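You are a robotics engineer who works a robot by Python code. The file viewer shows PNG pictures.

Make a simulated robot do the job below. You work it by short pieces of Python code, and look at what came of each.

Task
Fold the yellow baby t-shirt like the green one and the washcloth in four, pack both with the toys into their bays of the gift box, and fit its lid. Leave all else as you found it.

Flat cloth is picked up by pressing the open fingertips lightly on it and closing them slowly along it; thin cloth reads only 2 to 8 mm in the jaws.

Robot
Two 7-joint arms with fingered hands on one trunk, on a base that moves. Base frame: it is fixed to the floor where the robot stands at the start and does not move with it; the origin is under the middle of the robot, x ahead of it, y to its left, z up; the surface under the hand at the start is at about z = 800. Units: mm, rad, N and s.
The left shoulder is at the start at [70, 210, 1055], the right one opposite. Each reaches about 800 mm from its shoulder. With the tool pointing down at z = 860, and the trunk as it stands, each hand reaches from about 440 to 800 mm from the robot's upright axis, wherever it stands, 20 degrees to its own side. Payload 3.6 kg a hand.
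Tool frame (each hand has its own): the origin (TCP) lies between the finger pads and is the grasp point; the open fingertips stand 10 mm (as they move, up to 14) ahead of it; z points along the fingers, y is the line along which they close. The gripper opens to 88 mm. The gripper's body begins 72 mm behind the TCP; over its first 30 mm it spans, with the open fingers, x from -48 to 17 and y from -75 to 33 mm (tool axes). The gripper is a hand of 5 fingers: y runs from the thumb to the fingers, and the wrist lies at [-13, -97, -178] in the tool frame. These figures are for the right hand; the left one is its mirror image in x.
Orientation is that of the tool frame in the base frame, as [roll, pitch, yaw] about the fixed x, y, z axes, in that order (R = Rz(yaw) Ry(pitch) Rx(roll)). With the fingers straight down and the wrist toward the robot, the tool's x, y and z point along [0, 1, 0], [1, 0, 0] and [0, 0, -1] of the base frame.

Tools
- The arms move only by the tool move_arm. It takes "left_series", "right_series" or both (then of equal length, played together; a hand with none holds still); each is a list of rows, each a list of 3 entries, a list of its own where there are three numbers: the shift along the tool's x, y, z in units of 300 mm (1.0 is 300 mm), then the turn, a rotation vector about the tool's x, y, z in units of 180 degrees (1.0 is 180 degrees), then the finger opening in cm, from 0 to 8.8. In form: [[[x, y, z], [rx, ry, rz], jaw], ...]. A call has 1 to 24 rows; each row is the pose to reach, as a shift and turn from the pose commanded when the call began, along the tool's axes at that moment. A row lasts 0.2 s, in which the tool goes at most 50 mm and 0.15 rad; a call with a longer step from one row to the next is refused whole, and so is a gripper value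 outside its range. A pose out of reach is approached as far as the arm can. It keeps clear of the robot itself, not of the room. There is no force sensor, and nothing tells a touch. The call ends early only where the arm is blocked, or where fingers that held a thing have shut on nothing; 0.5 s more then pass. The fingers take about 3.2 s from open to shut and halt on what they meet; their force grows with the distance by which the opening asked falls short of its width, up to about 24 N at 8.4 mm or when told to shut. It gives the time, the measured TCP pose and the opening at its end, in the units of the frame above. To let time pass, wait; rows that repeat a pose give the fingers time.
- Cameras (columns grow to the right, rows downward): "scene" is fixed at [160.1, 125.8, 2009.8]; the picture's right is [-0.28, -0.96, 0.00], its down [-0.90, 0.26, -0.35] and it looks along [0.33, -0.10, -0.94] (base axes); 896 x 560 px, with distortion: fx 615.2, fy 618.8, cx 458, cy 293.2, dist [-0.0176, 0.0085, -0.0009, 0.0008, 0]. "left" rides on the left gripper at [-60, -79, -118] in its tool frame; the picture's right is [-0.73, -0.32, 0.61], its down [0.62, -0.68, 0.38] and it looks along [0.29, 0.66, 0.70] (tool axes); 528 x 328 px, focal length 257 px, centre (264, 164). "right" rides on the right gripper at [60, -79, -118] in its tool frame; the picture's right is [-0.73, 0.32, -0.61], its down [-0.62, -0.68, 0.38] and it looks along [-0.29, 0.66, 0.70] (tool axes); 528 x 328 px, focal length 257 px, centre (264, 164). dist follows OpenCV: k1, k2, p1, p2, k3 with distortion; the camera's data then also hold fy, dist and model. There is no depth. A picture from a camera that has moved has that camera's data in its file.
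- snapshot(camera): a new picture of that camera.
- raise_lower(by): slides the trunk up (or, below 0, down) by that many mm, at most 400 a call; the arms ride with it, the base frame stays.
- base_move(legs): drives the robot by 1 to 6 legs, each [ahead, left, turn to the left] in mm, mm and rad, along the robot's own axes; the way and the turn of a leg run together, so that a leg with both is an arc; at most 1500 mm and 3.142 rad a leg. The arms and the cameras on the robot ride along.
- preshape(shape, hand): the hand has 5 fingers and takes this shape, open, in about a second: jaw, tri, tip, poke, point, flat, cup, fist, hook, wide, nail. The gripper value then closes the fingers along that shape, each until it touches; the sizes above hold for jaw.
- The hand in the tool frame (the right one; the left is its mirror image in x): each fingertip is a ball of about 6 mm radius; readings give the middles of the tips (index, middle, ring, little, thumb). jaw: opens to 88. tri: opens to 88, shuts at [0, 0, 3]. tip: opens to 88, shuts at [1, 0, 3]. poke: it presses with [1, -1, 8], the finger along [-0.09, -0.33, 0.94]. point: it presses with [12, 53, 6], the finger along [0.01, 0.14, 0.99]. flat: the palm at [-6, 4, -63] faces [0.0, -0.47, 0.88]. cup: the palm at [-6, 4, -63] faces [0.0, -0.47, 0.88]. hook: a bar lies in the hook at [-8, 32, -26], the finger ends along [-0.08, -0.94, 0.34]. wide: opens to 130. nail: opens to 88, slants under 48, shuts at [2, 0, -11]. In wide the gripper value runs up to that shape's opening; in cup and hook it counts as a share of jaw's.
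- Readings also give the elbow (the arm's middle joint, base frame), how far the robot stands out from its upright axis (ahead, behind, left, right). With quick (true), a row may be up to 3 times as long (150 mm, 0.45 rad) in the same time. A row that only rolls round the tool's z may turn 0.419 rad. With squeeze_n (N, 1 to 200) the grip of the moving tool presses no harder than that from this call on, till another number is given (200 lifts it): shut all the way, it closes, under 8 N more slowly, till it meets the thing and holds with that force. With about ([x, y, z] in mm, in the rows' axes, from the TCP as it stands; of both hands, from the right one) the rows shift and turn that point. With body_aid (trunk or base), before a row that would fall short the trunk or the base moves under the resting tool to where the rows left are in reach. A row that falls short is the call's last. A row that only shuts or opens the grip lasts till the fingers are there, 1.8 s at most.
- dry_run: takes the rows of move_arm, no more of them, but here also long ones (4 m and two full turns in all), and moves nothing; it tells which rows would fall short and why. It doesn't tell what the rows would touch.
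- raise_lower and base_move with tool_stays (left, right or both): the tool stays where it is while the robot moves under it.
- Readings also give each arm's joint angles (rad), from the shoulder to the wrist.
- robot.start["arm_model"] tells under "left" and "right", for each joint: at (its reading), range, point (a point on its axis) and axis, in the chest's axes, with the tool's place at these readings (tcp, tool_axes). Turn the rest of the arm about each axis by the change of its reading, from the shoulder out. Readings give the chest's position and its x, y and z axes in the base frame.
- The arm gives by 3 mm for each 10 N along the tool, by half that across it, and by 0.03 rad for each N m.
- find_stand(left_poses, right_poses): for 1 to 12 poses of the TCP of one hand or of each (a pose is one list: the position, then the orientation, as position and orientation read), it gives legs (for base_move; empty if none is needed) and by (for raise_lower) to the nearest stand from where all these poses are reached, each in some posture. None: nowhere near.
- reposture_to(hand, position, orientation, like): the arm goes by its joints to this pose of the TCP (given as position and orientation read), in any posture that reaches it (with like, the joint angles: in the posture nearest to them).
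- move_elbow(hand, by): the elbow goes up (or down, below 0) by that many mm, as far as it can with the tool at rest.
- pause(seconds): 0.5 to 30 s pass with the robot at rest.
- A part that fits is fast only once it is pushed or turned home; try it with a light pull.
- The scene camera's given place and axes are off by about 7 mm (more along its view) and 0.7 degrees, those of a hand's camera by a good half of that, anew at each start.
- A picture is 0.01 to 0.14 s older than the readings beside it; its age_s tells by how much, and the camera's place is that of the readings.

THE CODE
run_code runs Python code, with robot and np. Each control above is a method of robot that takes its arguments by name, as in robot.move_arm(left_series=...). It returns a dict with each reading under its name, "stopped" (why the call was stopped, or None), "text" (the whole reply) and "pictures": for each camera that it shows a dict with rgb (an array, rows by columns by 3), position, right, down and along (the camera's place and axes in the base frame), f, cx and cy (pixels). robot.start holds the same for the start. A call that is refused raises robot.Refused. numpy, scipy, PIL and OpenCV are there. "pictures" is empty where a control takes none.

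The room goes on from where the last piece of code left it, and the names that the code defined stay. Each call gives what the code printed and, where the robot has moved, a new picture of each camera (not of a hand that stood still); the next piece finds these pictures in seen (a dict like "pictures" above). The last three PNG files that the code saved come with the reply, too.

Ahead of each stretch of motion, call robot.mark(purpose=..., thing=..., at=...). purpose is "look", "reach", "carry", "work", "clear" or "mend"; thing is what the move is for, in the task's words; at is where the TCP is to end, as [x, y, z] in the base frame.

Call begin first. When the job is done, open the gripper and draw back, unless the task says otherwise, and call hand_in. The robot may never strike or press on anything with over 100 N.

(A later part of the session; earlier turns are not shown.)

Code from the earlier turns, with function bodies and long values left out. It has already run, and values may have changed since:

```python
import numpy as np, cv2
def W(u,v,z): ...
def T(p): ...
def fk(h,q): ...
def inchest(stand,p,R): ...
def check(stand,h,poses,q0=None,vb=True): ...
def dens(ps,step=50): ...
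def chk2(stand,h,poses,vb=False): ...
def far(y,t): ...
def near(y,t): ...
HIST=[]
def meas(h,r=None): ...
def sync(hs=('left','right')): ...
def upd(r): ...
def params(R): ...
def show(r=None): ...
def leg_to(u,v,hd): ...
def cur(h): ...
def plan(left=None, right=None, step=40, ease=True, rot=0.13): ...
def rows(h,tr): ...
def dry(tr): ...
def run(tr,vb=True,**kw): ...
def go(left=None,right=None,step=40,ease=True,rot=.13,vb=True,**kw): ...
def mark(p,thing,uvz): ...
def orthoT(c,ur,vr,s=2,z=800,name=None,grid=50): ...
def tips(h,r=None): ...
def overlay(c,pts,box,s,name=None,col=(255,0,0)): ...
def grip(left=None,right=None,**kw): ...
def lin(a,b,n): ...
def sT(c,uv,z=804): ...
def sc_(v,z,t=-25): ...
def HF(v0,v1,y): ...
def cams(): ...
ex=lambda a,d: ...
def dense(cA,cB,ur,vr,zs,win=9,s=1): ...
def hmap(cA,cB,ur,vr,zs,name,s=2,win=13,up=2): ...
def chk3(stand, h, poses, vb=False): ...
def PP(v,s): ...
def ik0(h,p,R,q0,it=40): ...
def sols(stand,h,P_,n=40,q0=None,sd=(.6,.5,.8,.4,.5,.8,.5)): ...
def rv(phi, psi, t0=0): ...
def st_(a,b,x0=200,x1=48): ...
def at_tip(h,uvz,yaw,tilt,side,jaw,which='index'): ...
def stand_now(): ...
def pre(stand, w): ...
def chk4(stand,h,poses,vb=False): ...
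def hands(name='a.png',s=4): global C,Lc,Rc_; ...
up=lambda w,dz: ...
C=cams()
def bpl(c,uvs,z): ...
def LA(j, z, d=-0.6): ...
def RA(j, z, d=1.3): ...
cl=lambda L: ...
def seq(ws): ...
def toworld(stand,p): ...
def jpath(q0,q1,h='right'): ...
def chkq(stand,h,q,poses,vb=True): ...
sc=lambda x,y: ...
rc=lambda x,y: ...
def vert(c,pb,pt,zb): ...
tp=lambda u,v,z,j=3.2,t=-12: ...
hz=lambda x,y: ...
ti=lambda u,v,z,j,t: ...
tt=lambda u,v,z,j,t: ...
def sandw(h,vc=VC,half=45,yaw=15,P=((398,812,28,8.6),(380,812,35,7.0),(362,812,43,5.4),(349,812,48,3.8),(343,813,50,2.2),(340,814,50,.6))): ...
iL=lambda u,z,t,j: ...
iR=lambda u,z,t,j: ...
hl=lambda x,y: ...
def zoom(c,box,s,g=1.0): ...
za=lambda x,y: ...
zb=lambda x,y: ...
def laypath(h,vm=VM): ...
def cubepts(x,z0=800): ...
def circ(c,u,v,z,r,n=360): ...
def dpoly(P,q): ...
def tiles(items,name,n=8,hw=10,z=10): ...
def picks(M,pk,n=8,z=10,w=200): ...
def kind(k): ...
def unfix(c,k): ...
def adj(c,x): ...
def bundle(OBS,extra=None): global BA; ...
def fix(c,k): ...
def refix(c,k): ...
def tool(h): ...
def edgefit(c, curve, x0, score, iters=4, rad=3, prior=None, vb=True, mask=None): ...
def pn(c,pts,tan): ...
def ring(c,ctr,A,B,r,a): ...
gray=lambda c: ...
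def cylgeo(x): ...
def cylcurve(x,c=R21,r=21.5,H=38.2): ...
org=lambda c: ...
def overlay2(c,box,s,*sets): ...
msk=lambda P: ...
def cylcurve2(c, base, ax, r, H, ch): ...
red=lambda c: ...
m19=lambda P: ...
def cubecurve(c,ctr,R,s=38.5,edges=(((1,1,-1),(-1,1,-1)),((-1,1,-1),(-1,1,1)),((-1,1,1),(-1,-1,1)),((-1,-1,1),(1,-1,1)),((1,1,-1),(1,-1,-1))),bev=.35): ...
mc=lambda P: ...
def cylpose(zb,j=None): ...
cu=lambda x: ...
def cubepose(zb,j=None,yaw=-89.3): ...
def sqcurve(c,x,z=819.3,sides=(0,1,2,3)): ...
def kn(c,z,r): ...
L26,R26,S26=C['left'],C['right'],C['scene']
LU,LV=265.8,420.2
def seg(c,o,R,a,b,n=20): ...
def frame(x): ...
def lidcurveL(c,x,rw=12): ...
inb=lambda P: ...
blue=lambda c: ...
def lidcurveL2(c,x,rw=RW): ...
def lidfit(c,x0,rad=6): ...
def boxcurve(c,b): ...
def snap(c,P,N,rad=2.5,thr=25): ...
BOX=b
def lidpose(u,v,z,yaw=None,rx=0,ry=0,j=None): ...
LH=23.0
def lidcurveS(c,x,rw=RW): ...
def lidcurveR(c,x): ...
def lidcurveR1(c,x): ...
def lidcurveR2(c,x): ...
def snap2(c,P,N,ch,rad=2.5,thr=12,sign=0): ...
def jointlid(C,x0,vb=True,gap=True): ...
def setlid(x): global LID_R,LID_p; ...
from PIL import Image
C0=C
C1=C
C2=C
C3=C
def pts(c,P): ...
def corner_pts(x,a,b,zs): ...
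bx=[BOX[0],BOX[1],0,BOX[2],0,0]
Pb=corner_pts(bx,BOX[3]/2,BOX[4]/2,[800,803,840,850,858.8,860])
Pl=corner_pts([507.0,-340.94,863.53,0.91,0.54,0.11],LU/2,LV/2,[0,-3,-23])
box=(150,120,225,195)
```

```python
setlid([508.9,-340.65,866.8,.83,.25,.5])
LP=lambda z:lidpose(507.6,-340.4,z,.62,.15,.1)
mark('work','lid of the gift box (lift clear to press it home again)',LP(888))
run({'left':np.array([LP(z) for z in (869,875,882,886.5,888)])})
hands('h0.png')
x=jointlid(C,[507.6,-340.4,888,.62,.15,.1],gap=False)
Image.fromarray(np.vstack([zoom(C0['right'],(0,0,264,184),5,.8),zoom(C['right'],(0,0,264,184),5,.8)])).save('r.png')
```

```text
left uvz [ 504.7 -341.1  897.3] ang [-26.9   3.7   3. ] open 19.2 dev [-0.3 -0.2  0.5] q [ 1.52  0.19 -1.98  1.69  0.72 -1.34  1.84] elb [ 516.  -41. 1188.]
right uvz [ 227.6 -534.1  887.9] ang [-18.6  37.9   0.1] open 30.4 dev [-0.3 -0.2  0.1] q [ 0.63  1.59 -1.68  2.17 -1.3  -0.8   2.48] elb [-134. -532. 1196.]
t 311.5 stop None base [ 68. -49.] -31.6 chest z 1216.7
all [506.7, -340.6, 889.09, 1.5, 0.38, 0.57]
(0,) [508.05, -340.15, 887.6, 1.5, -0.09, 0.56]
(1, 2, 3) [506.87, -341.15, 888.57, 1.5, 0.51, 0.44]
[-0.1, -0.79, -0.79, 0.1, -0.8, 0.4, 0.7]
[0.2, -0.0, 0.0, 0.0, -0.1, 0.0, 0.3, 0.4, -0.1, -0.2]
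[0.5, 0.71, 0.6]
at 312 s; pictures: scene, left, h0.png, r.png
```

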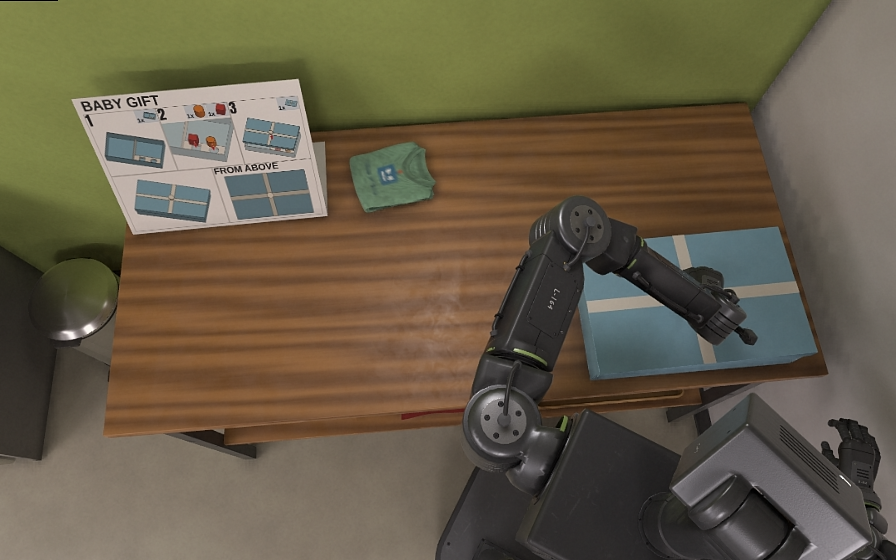

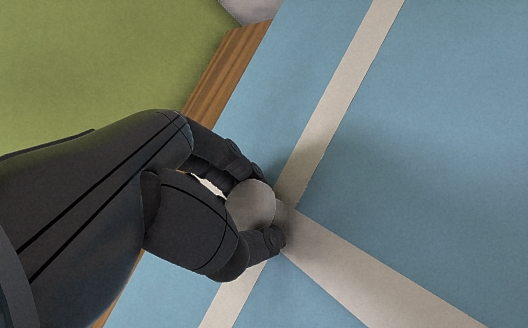

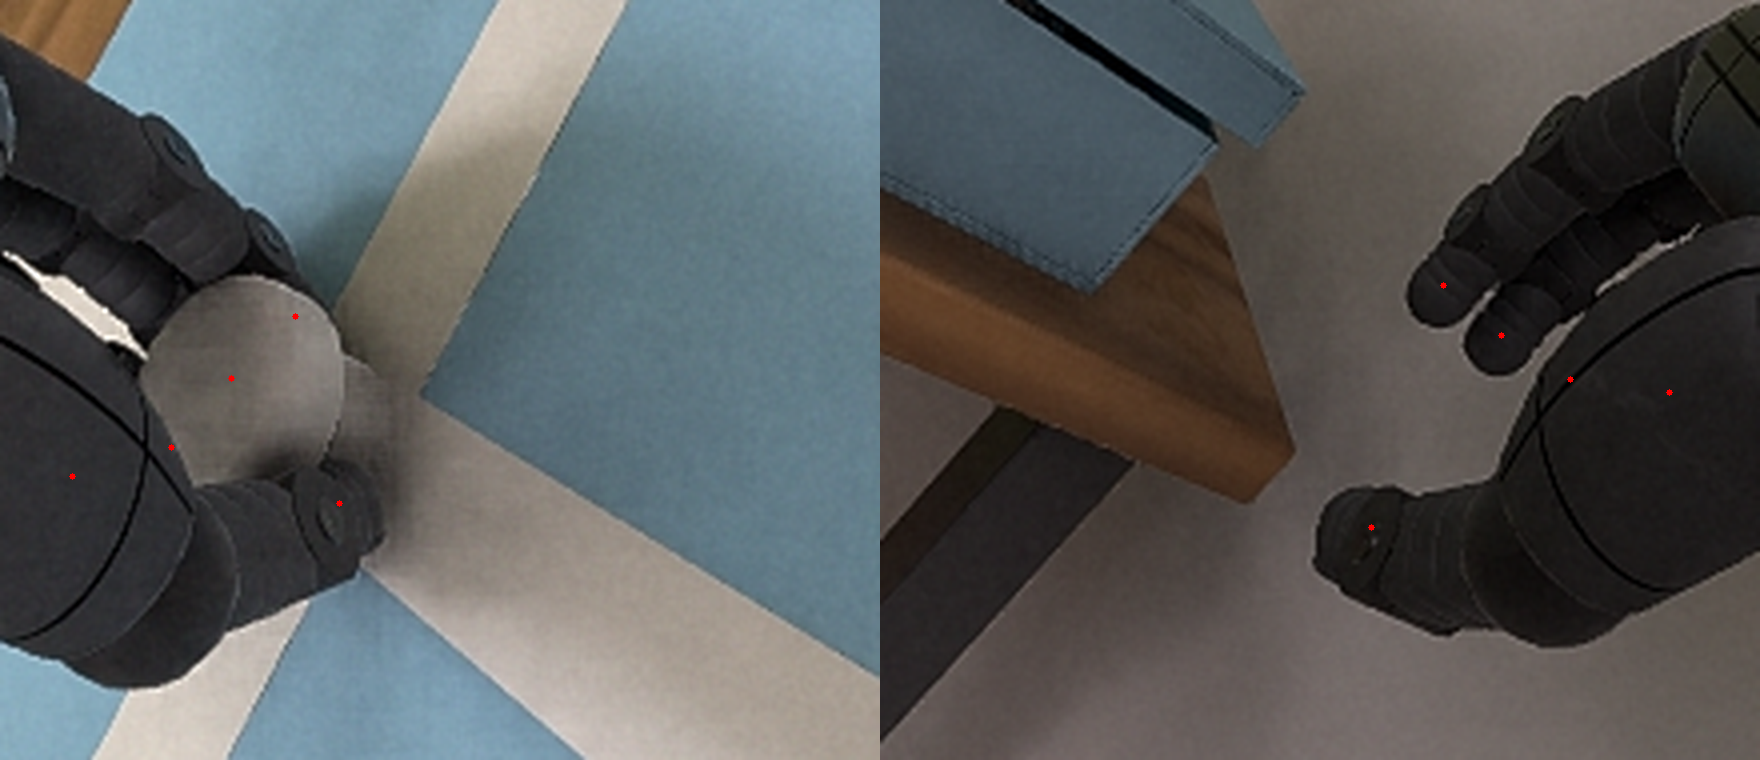

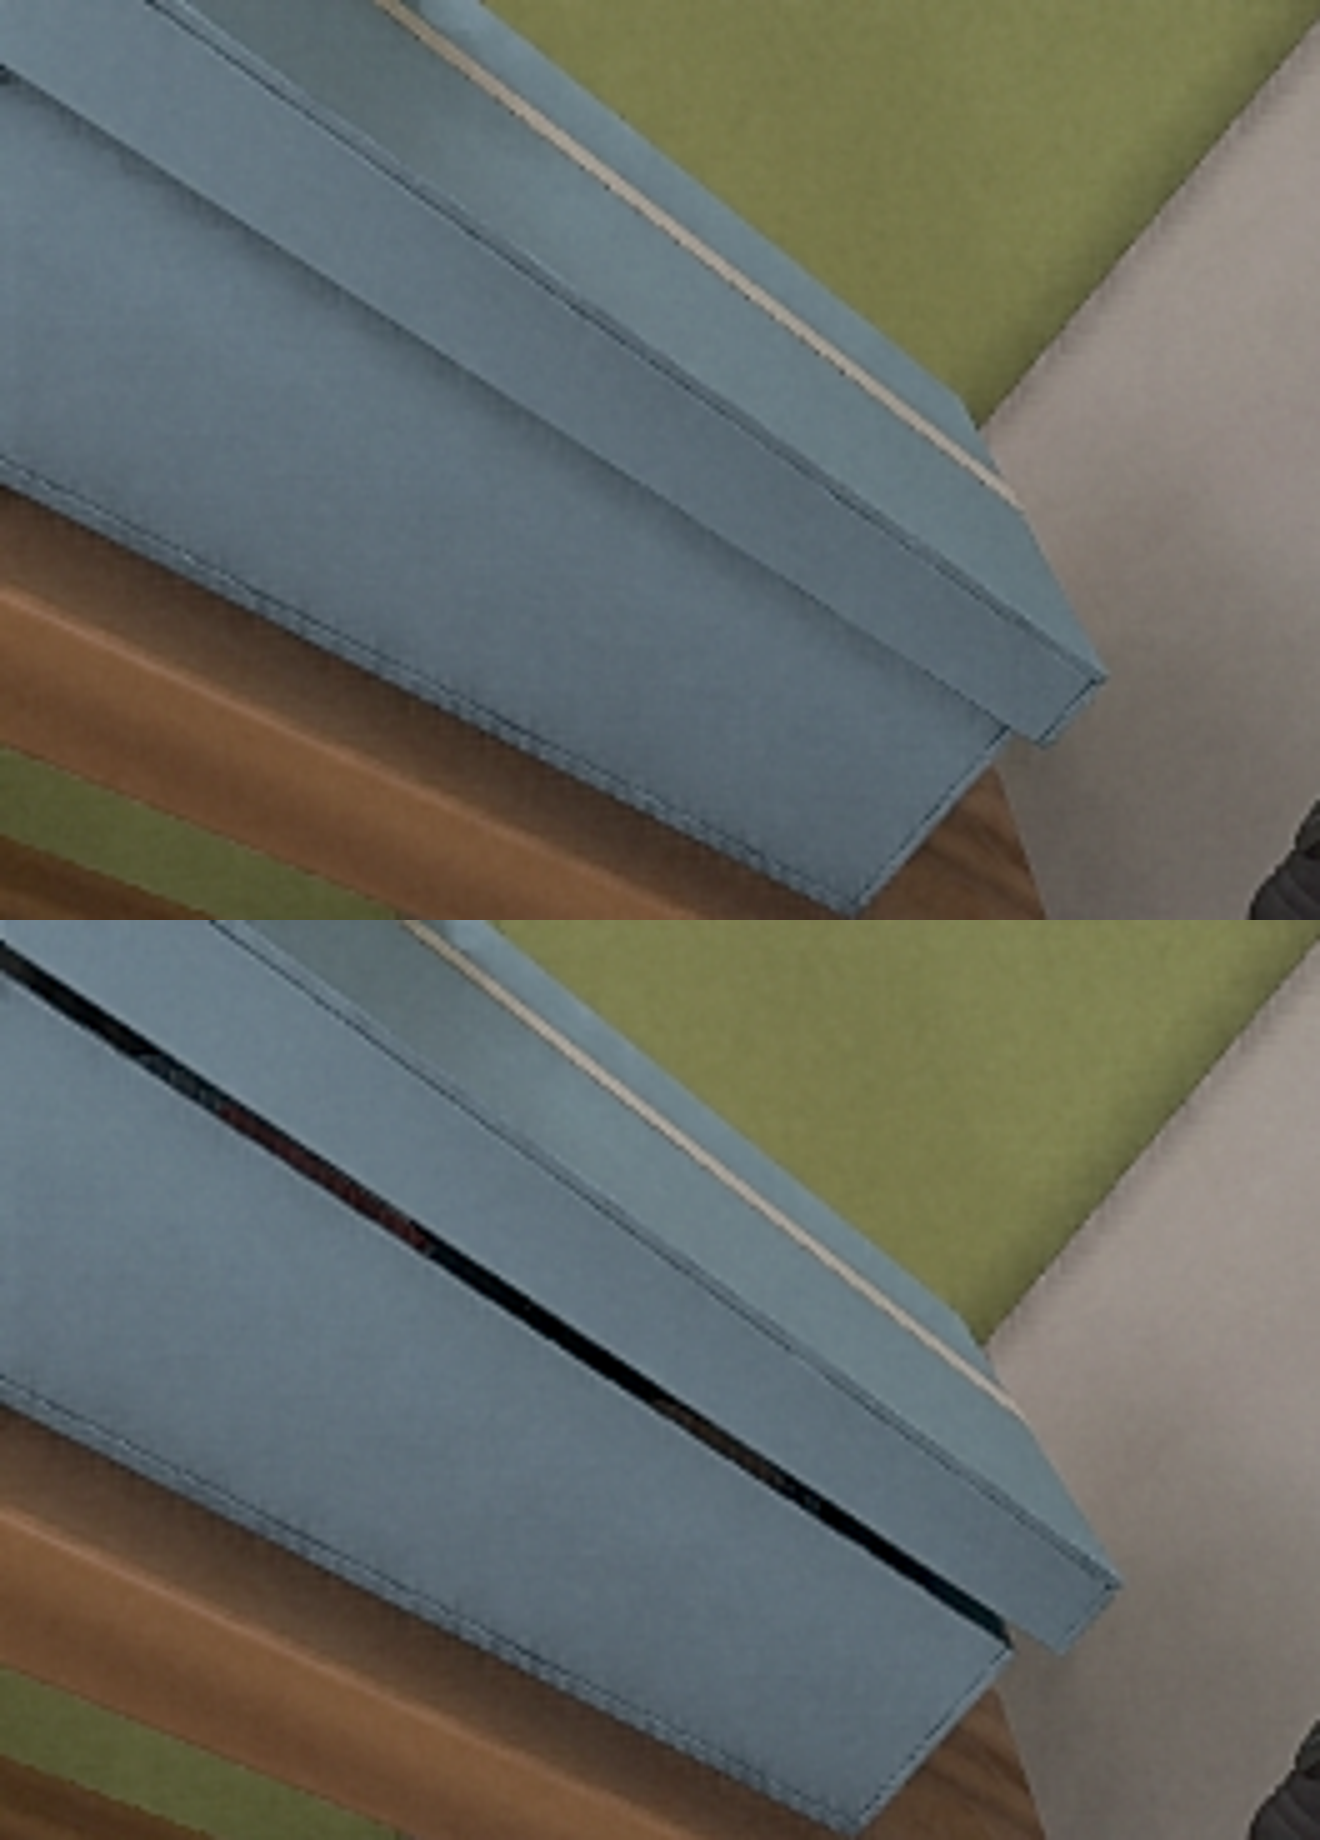

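```python
setlid([507.45,-340.65,888.1,1.5,.21,.5])
LP=lambda z:lidpose(507.5,-340.3,z,.52,.12,.1)
mark('carry','lid of the gift box',LP(863))
run({'left':np.array([LP(z) for z in (887.5,886.5,885,883,880.5,878,876)])})
hands('h0.png')
x=jointlid(C,[507.6,-340.4,876.5,.6,.15,.1],gap=False)
Image.fromarray(np.vstack([zoom(C1['right'],(0,0,264,184),5,.8),zoom(C['right'],(0,0,264,184),5,.8)])).save('r.png')
```

```text
left uvz [ 504.7 -340.7  892.3] ang [-28.1   4.2   3.1] open 19.4 dev [-0.2 -0.2  7.7] q [ 1.5   0.19 -1.98  1.68  0.7  -1.32  1.83] elb [ 515.  -40. 1184.]
right uvz [ 226.9 -533.3  888.3] ang [-18.5  38.    0. ] open 30.4 dev [-1.1  0.7  0.5] q [ 0.63  1.58 -1.68  2.16 -1.3  -0.8   2.48] elb [-134. -532. 1195.]
t 313.2 stop None base [ 68. -49.] -31.6 chest z 1217.0
all [507.01, -339.97, 884.57, -0.21, 0.51, 0.16]
(0,) [508.46, -339.55, 883.09, -0.23, -0.03, 0.2]
(1, 2, 3) [507.22, -340.52, 883.85, -0.23, 0.57, 0.05]
[-0.07, -0.88, -1.09, 0.04, -0.66, 0.27, 0.65]
[0.2, 0.02, 0.04, -0.06, -0.06, -0.06, 0.36, 0.26, -0.08, -0.11]
[0.39, 0.56, 0.55]
at 313 s; pictures: scene, left, h0.png, r.png
```

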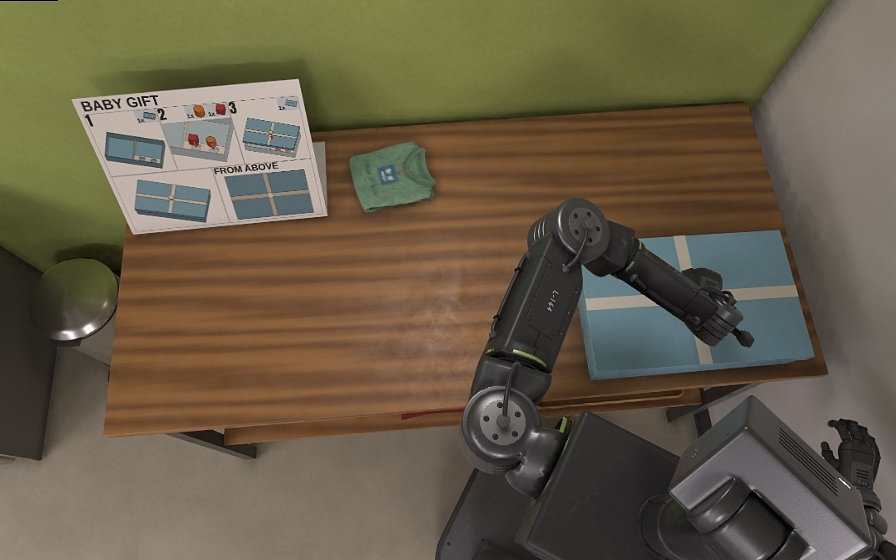

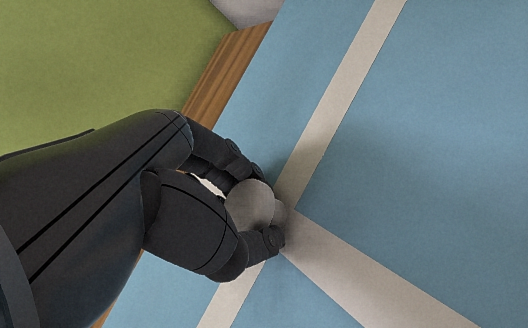

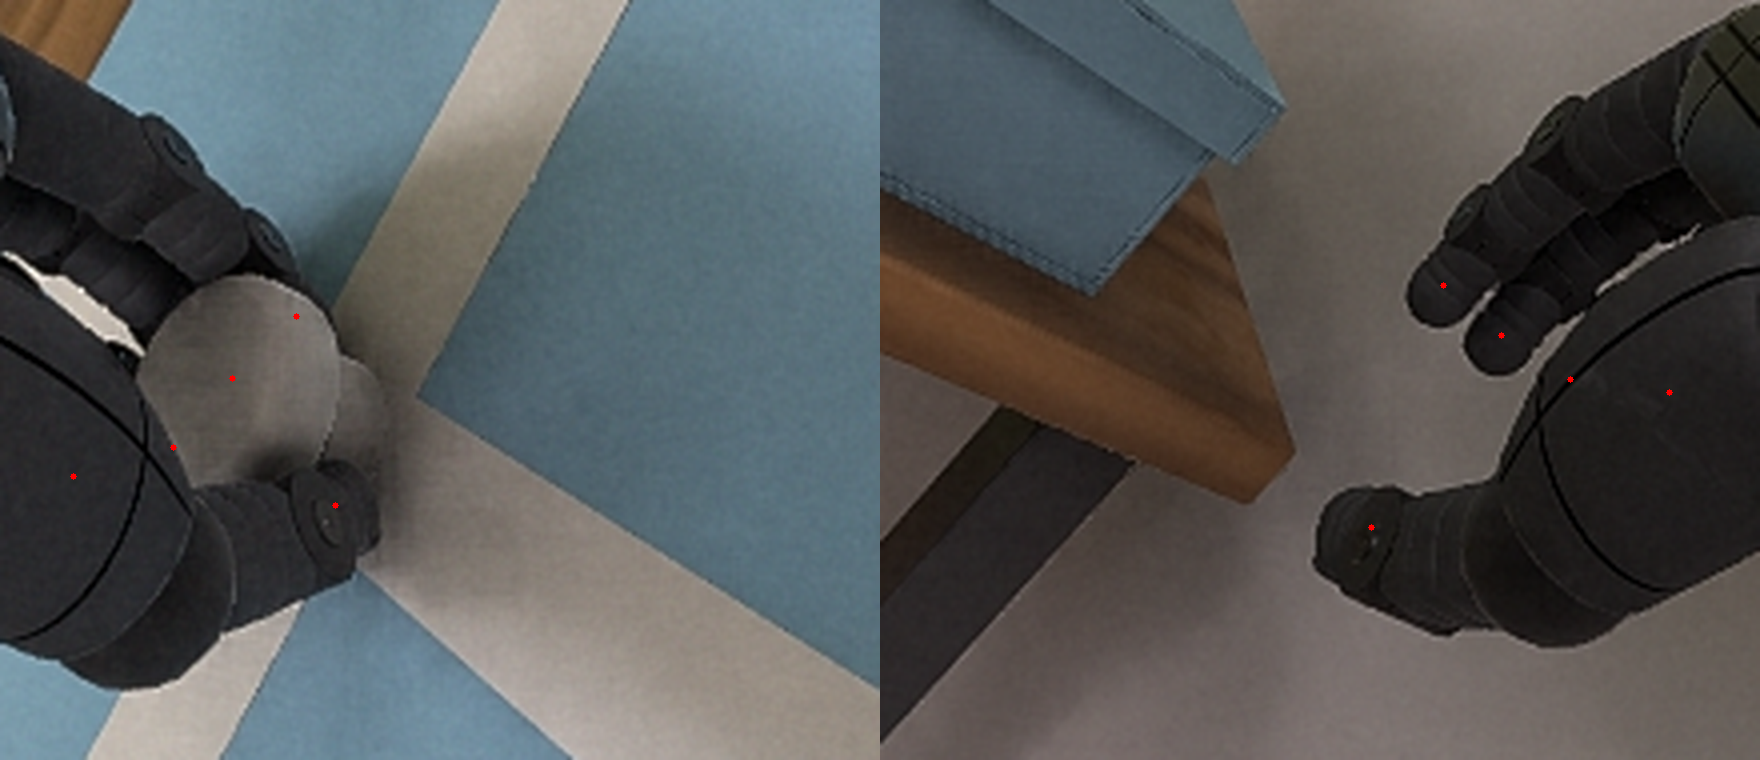

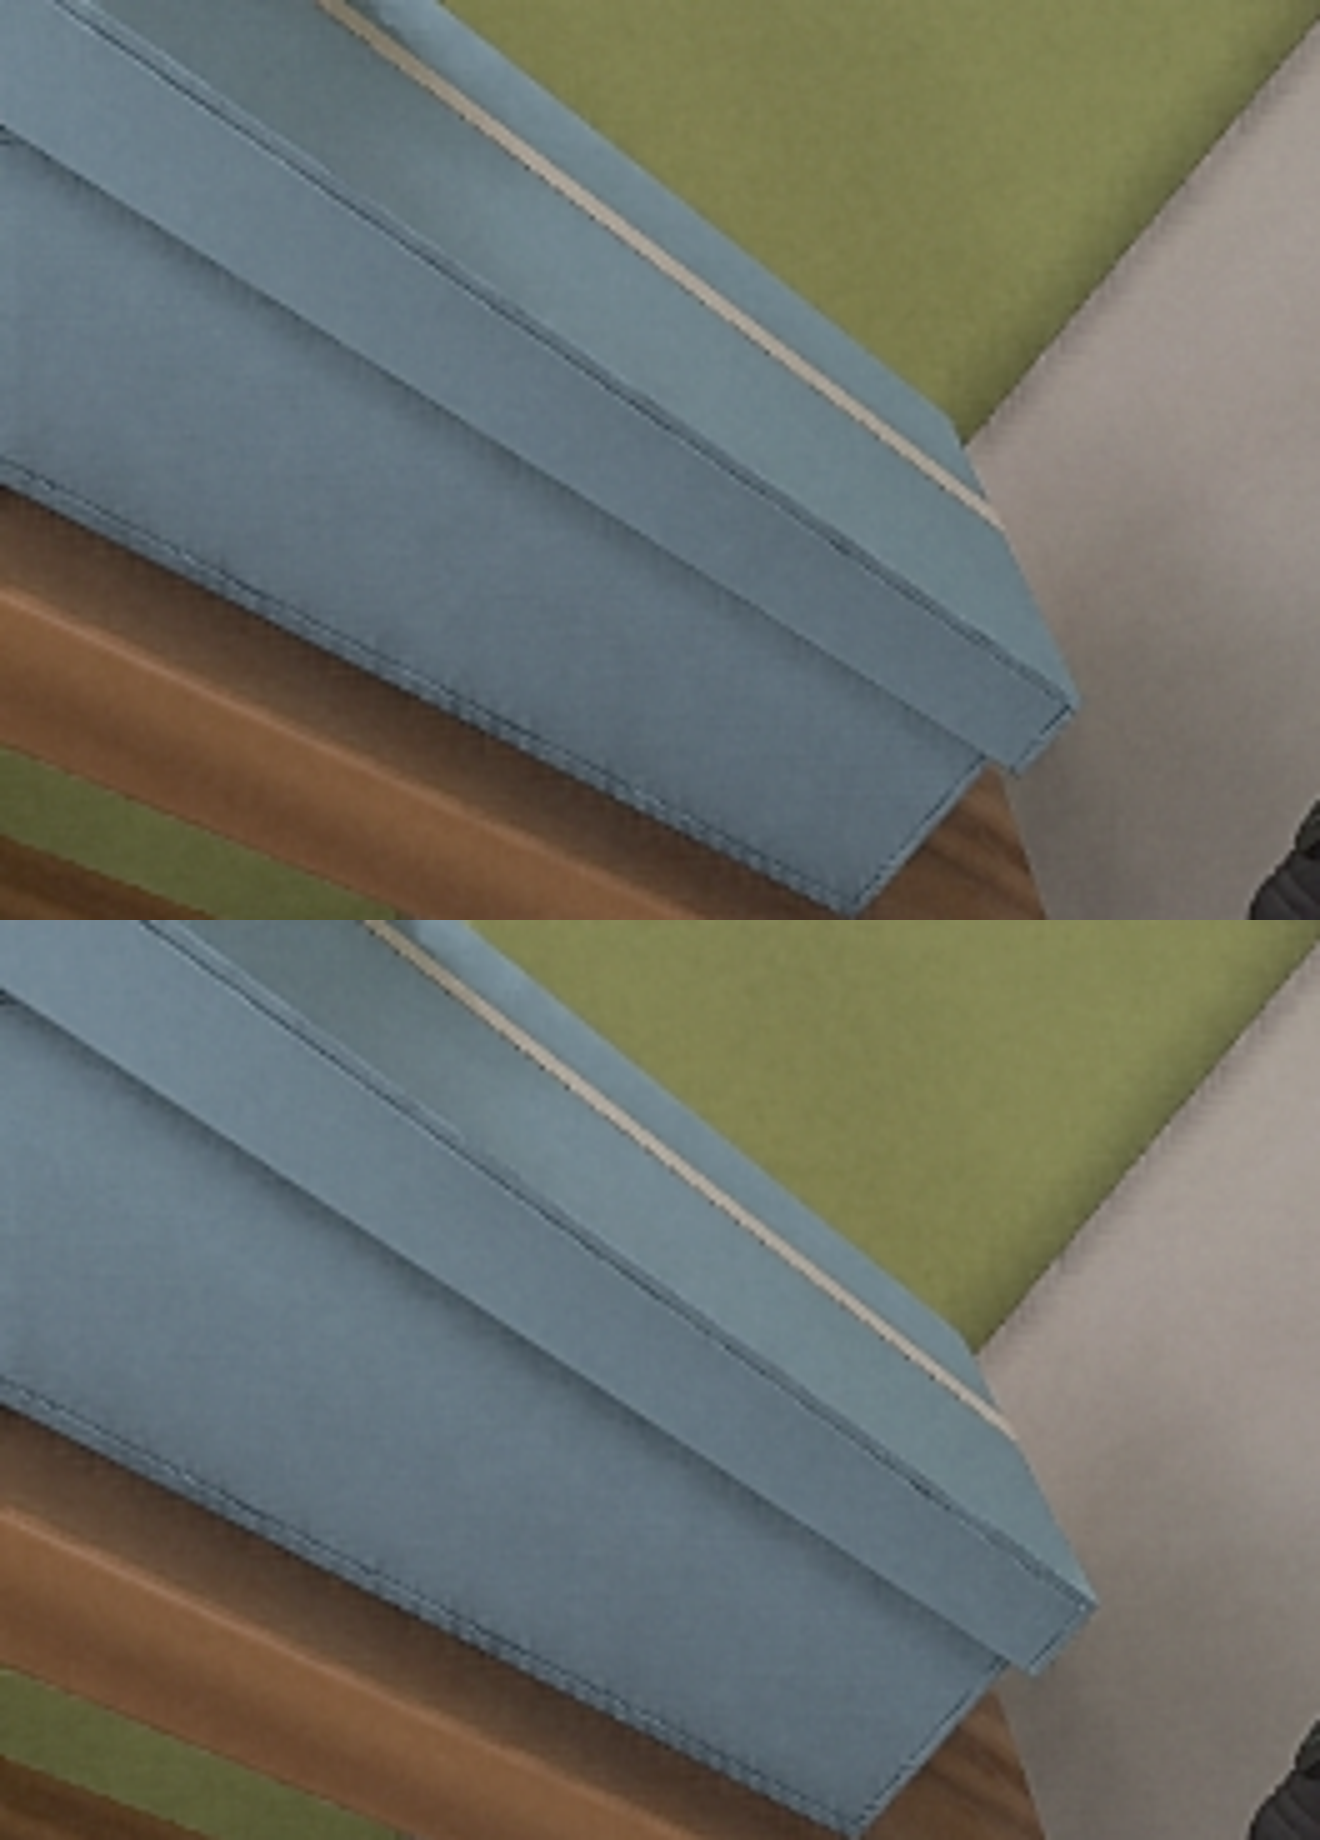

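```python
print(np.round(cur('left'),2))
# lid relative to the commanded pose as it will be once the arm is unloaded
setlid([507.5,-340.1,876.3,-.2,.22,.05])
LP=lambda z,y=.58:lidpose(507.5,-340.3,z,y,.2,.1)
print(np.round(LP(884.6),2))
mark('mend','lid of the gift box (skirt caught on the rim)',LP(884.6))
run({'left':np.array([LP(881,-.2),LP(884.6,-.1),LP(884.7,.3),LP(884.7)])})
hands('h0.png')
x=jointlid(C,[507.6,-340.4,884.7,.6,.15,.1],gap=False)
```

```text
[ 504.96 -340.51  884.64  -28.24    4.31    3.11    1.25]
[ 504.98 -340.75  892.95  -27.46    4.27    3.07    1.25]
left uvz [ 504.8 -340.9  893.8] ang [-27.6   4.6   3. ] open 19.2 dev [-0.2 -0.2  0.8] q [ 1.52  0.19 -2.    1.7   0.7  -1.33  1.86] elb [ 515.  -41. 1187.]
right uvz [ 227.5 -534.1  888. ] ang [-18.6  37.9   0. ] open 30.4 dev [-0.4 -0.1  0.2] q [ 0.63  1.59 -1.68  2.17 -1.3  -0.8   2.48] elb [-134. -532. 1196.]
t 314.3 stop None base [ 68. -49.] -31.6 chest z 1216.1
all [506.91, -340.21, 885.82, -0.35, 0.46, -0.15]
(0,) [508.57, -339.69, 884.07, -0.36, -0.07, -0.22]
(1, 2, 3) [507.15, -340.87, 885.07, -0.36, 0.56, -0.27]
[-0.09, -0.91, -0.91, 0.09, -0.9, 0.39, 0.74]
[0.2, -0.0, -0.0, -0.0, -0.1, -0.0, 0.3, 0.4, -0.21, -0.21]
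[0.5, 0.7, 0.71]
at 314 s; pictures: scene, h0.png
```

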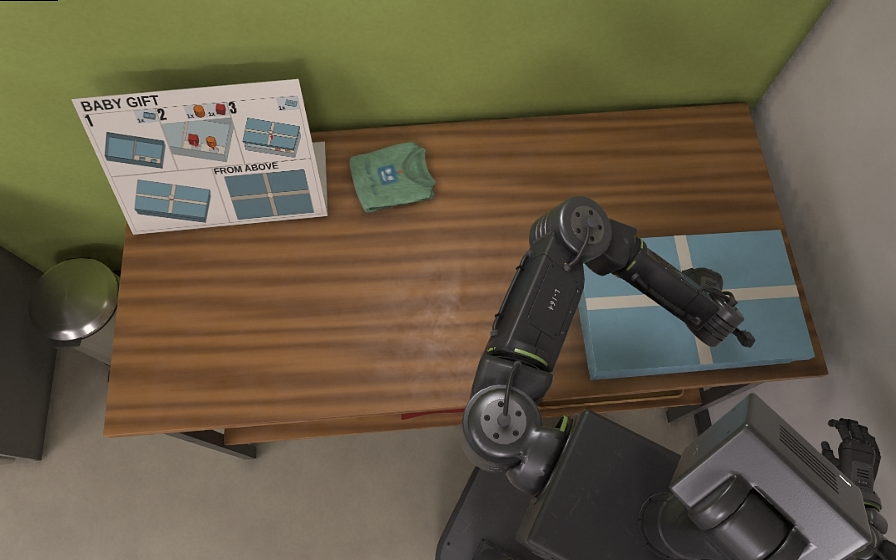

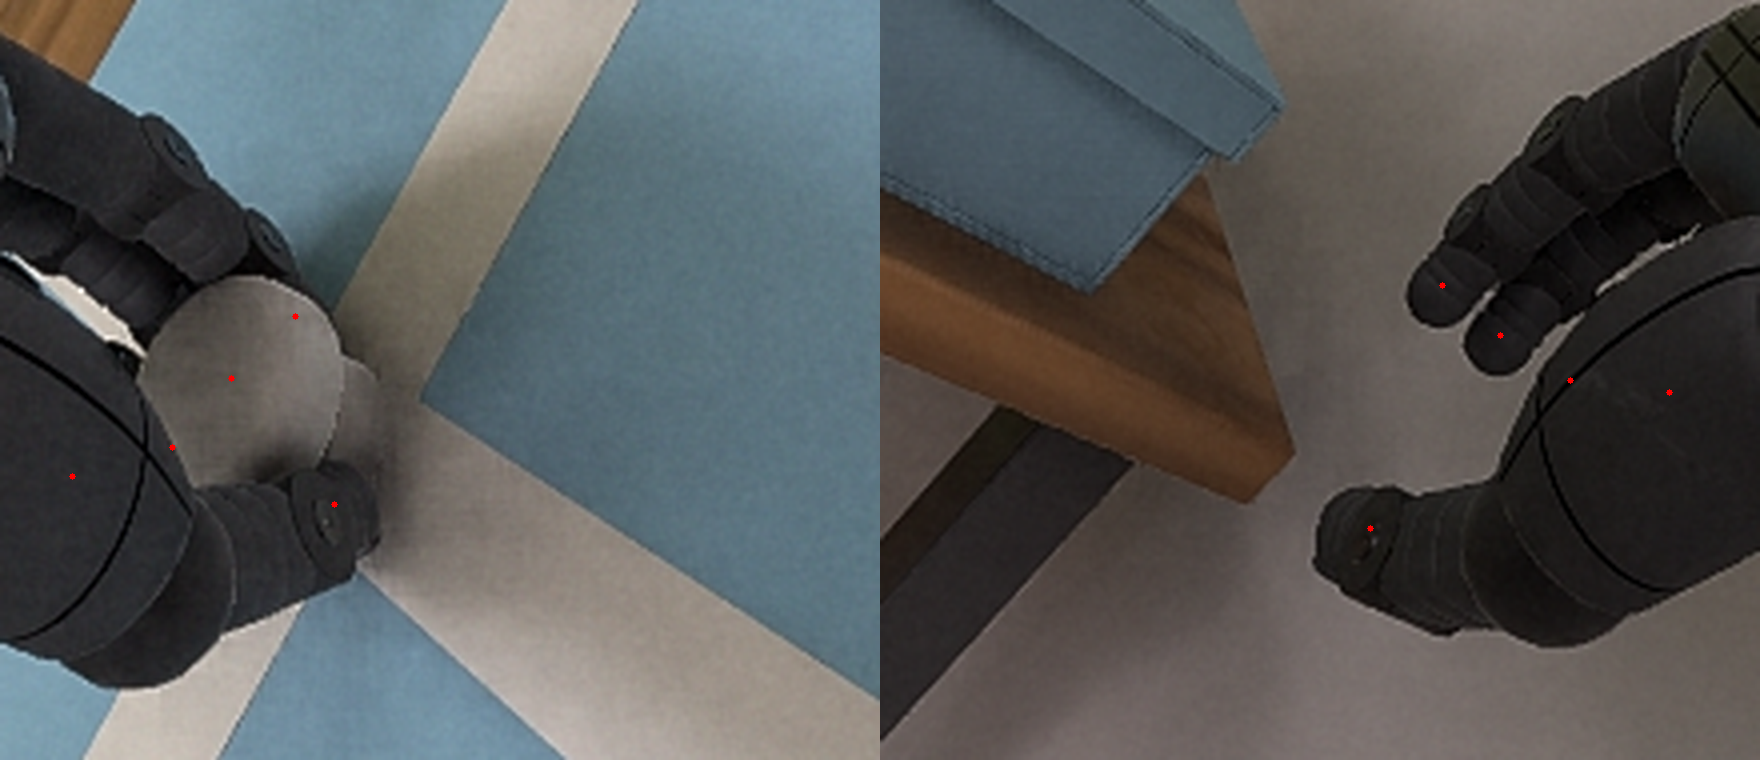

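```python
setlid([507.85,-340.28,884.55,-.36,.24,-.25])
mark('mend','lid of the gift box (free it from the rim)',lidpose(507.5,-340.3,886,-.2,.22,.1))
run({'left':np.array([lidpose(507.7,-340.3,885.4,-.3,.22,-.05),lidpose(507.5,-340.3,886,-.2,.22,.1)])})
for k in range(3):
    C=cams(); x=jointlid(C,[507.4,-340.4,886.5,.1,.3,.1],gap=False)
hands('h0.png')
```

```text
left uvz [ 504.6 -340.6  894.6] ang [-27.2   4.    2.9] open 19.2 dev [-0.1  0.1  0.1] q [ 1.52  0.19 -1.99  1.69  0.72 -1.33  1.86] elb [ 516.  -41. 1188.]
right uvz [ 227.6 -534.   887.9] ang [-18.6  37.9   0.1] open 30.4 dev [-0.3 -0.1  0.1] q [ 0.63  1.59 -1.68  2.17 -1.3  -0.8   2.48] elb [-134. -532. 1195.]
t 314.9 stop None base [ 68. -49.] -31.6 chest z 1216.1
all [506.91, -339.91, 886.32, 0.16, 0.18, 0.35]
(0,) [508.2, -339.43, 885.02, 0.28, -0.29, 0.35]
(1, 2, 3) [507.14, -340.49, 885.58, 0.15, 0.26, 0.26]
[-0.31, -1.2, -1.2, 0.11, -0.7, 0.42, 0.67]
[0.2, 0.0, 0.05, -0.0, -0.1, 0.0, 0.3, 0.3, -0.09, -0.09]
[0.41, 0.7, 0.55]
all [506.86, -339.9, 886.35, 0.18, 0.2, 0.33]
(0,) [508.07, -339.48, 885.14, 0.26, -0.31, 0.4]
(1, 2, 3) [507.1, -340.49, 885.55, 0.16, 0.27, 0.23]
[-0.19, -1.19, -1.18, 0.1, -0.56, 0.31, 0.61]
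[0.2, 0.0, 0.11, -0.09, -0.1, 0.0, 0.3, 0.3, -0.1, -0.1]
[0.3, 0.6, 0.65]
all [506.89, -339.92, 886.29, 0.16, 0.19, 0.3]
(0,) [508.3, -339.47, 884.9, 0.24, -0.31, 0.32]
(1, 2, 3) [507.14, -340.53, 885.44, 0.14, 0.25, 0.21]
[-0.2, -1.3, -1.3, 0.1, -0.6, 0.25, 0.6]
[0.2, 0.0, -0.0, -0.0, -0.1, 0.0, 0.3, 0.35, -0.2, -0.1]
[0.4, 0.7, 0.7]
at 315 s; pictures: scene, h0.png
```

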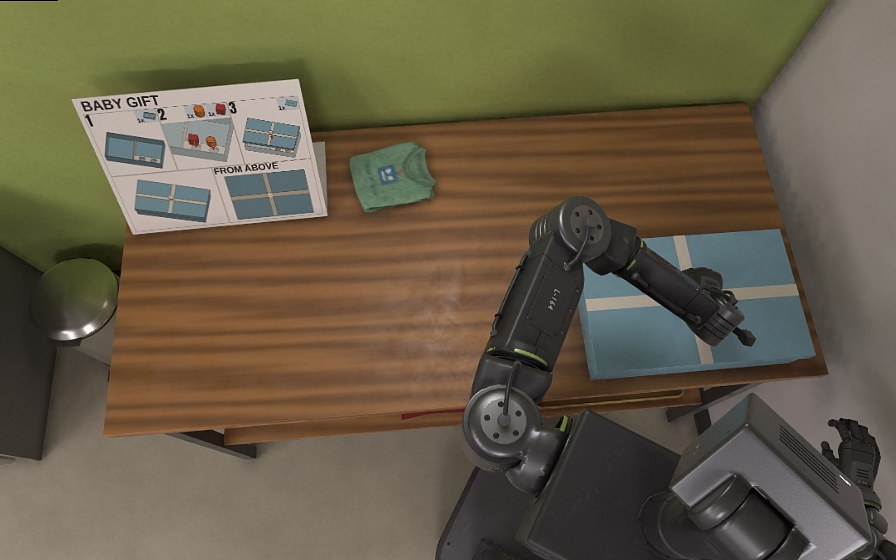

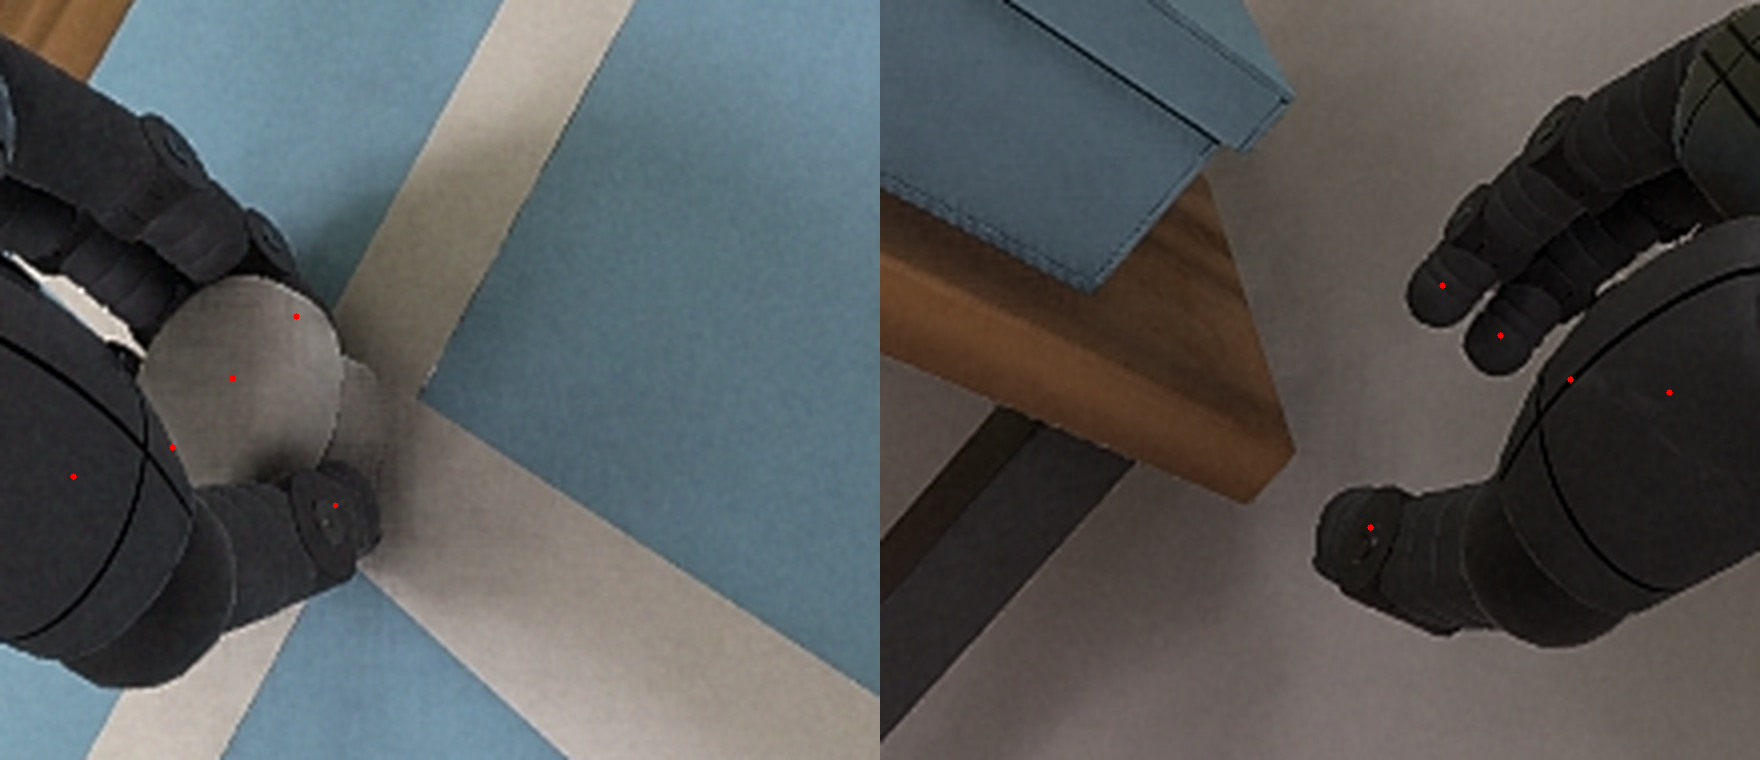

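```python
setlid([507.65,-340.0,885.25,.17,-.02,.28])
LP=lambda z,y=.55:lidpose(507.8,-340.25,z,y,.05,.15)
mark('carry','lid of the gift box',LP(863))
run({'left':np.array([LP(885.2,.35),LP(885,.5),LP(884.4),LP(883.4),LP(882),LP(880.5),LP(879)])})
hands('h0.png')
x=jointlid(C,[507.6,-340.4,880.5,.5,.15,.1],gap=False)
```

```text
left uvz [ 504.7 -340.7  888.5] ang [-27.1   4.    2.9] open 19.2 dev [-0.1  0.3  0.2] q [ 1.5   0.18 -1.99  1.68  0.7  -1.32  1.86] elb [ 515.  -41. 1183.]
right uvz [ 227.6 -534.   887.9] ang [-18.6  37.9   0.1] open 30.4 dev [-0.3 -0.1  0.1] q [ 0.63  1.59 -1.68  2.17 -1.3  -0.8   2.48] elb [-134. -532. 1195.]
t 316.7 stop None base [ 68. -49.] -31.6 chest z 1216.1
all [507.47, -340.04, 879.94, 0.26, 0.14, 0.4]
(0,) [508.24, -339.64, 878.86, 0.27, -0.32, 0.45]
(1, 2, 3) [507.63, -340.53, 879.77, 0.29, 0.34, 0.25]
[-0.01, -0.6, -0.5, -0.1, -0.76, 0.7, 0.8]
[-0.0, -0.0, -0.0, -0.0, -0.0, -0.0, 0.3, 0.4, -0.3, -0.2]
[0.3, 0.5, 0.34]
at 317 s; pictures: scene, left, h0.png
```

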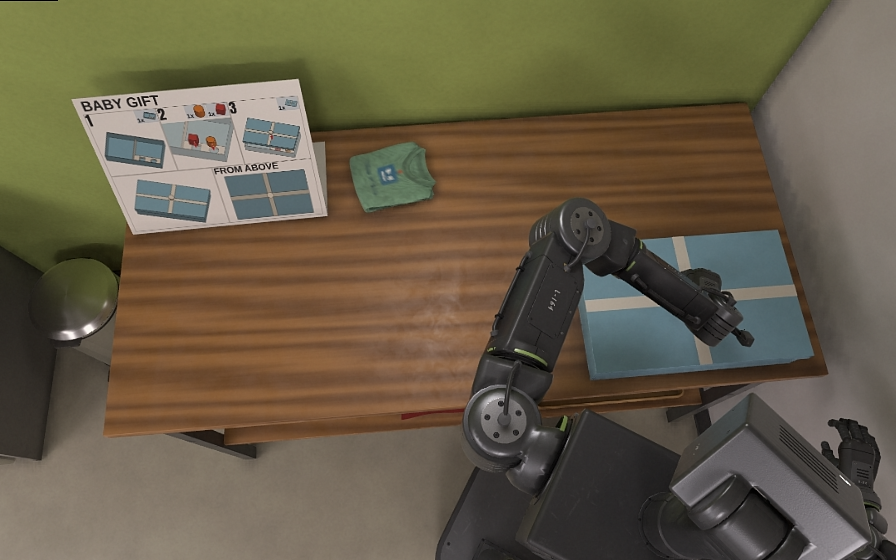

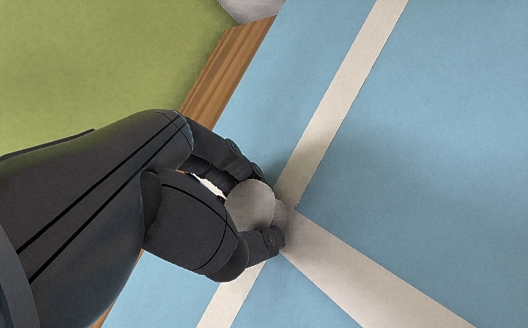

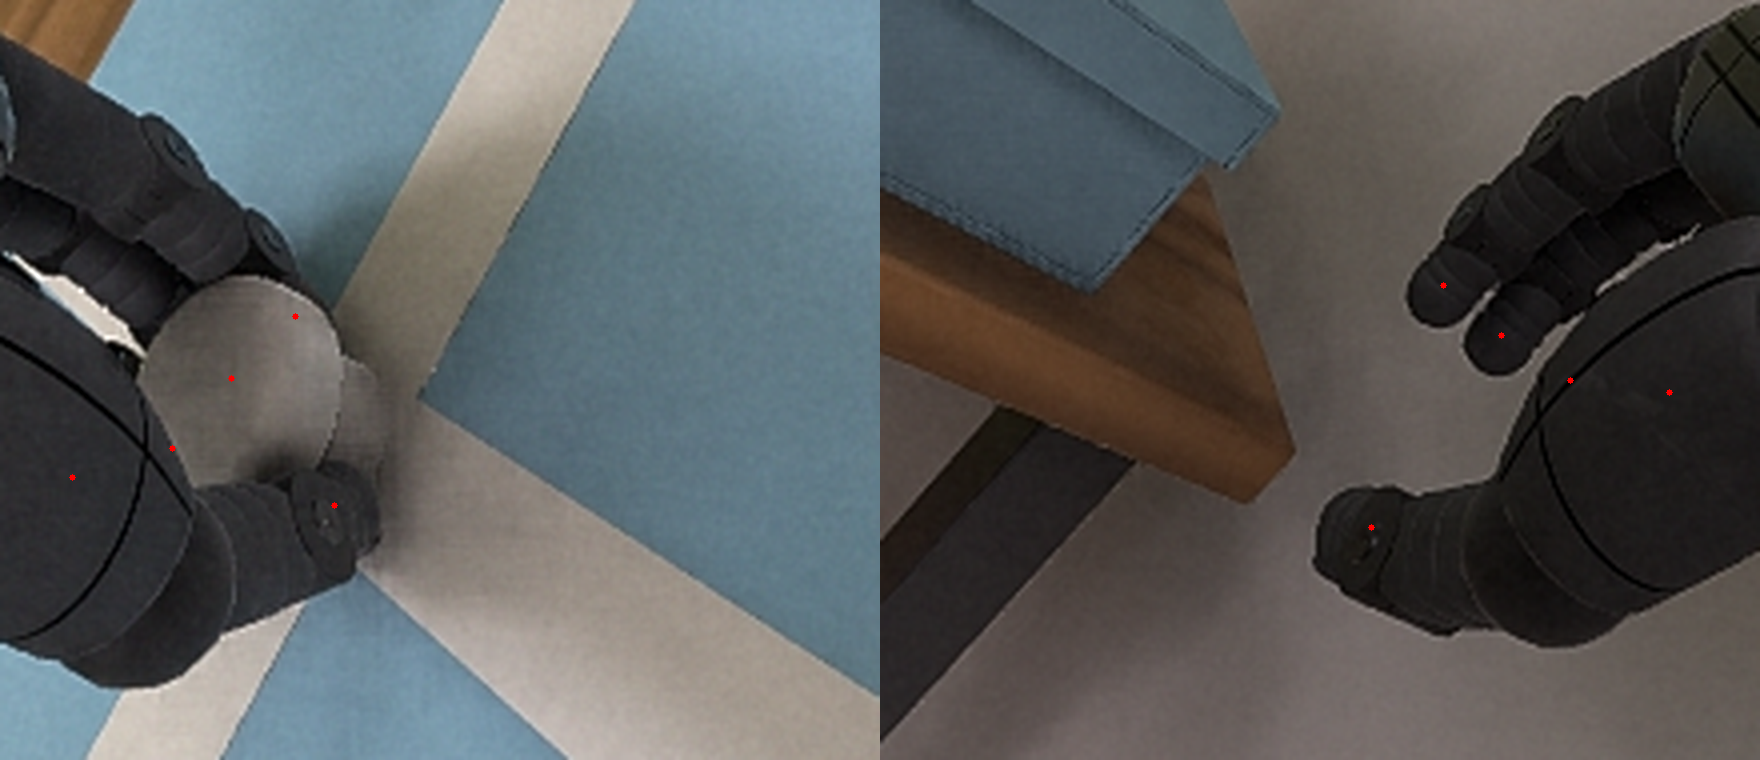

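```python
LP=lambda z,y=.65:lidpose(507.7,-340.35,z,y,.15,.1)
mark('work','lid of the gift box (press home)',LP(863))
run({'left':np.array([LP(z) for z in (876,871.5,867,863.5,860,856.5,853,850.5,849.3)])})
hands('h0.png');C4=C
x=jointlid(C,[507.3,-340.4,863.5,.6,.4,.1],gap=False)
Image.fromarray(np.hstack([zoom(c['right'],(150,120,225,195),8,.7) for c in (C2,C3,C)])).save('r.png')
```

```text
left uvz [ 504.2 -341.   871.4] ang [-26.5   4.3   2.6] open 19.8 dev [-0.5  0.1 12.8] q [ 1.46  0.17 -2.    1.63  0.67 -1.31  1.87] elb [ 510.  -45. 1169.]
right uvz [ 226.  -532.5  888.7] ang [-18.5  38.    0. ] open 30.4 dev [-1.9  1.4  0.9] q [ 0.63  1.58 -1.68  2.16 -1.3  -0.8   2.48] elb [-134. -532. 1195.]
t 319.1 stop None base [ 68. -49.] -31.6 chest z 1216.3
all [507.03, -341.01, 864.35, 0.84, 0.49, 0.16]
(0,) [508.73, -340.59, 862.79, 0.87, -0.08, 0.2]
(1, 2, 3) [507.32, -341.69, 863.2, 0.81, 0.51, 0.08]
[-0.33, -1.25, -1.53, 0.21, -0.64, 0.11, 0.58]
[0.21, -0.03, 0.02, 0.02, -0.11, -0.06, 0.25, 0.3, -0.1, -0.0]
[0.39, 0.58, 0.81]
at 319 s; pictures: scene, left, h0.png, r.png
```

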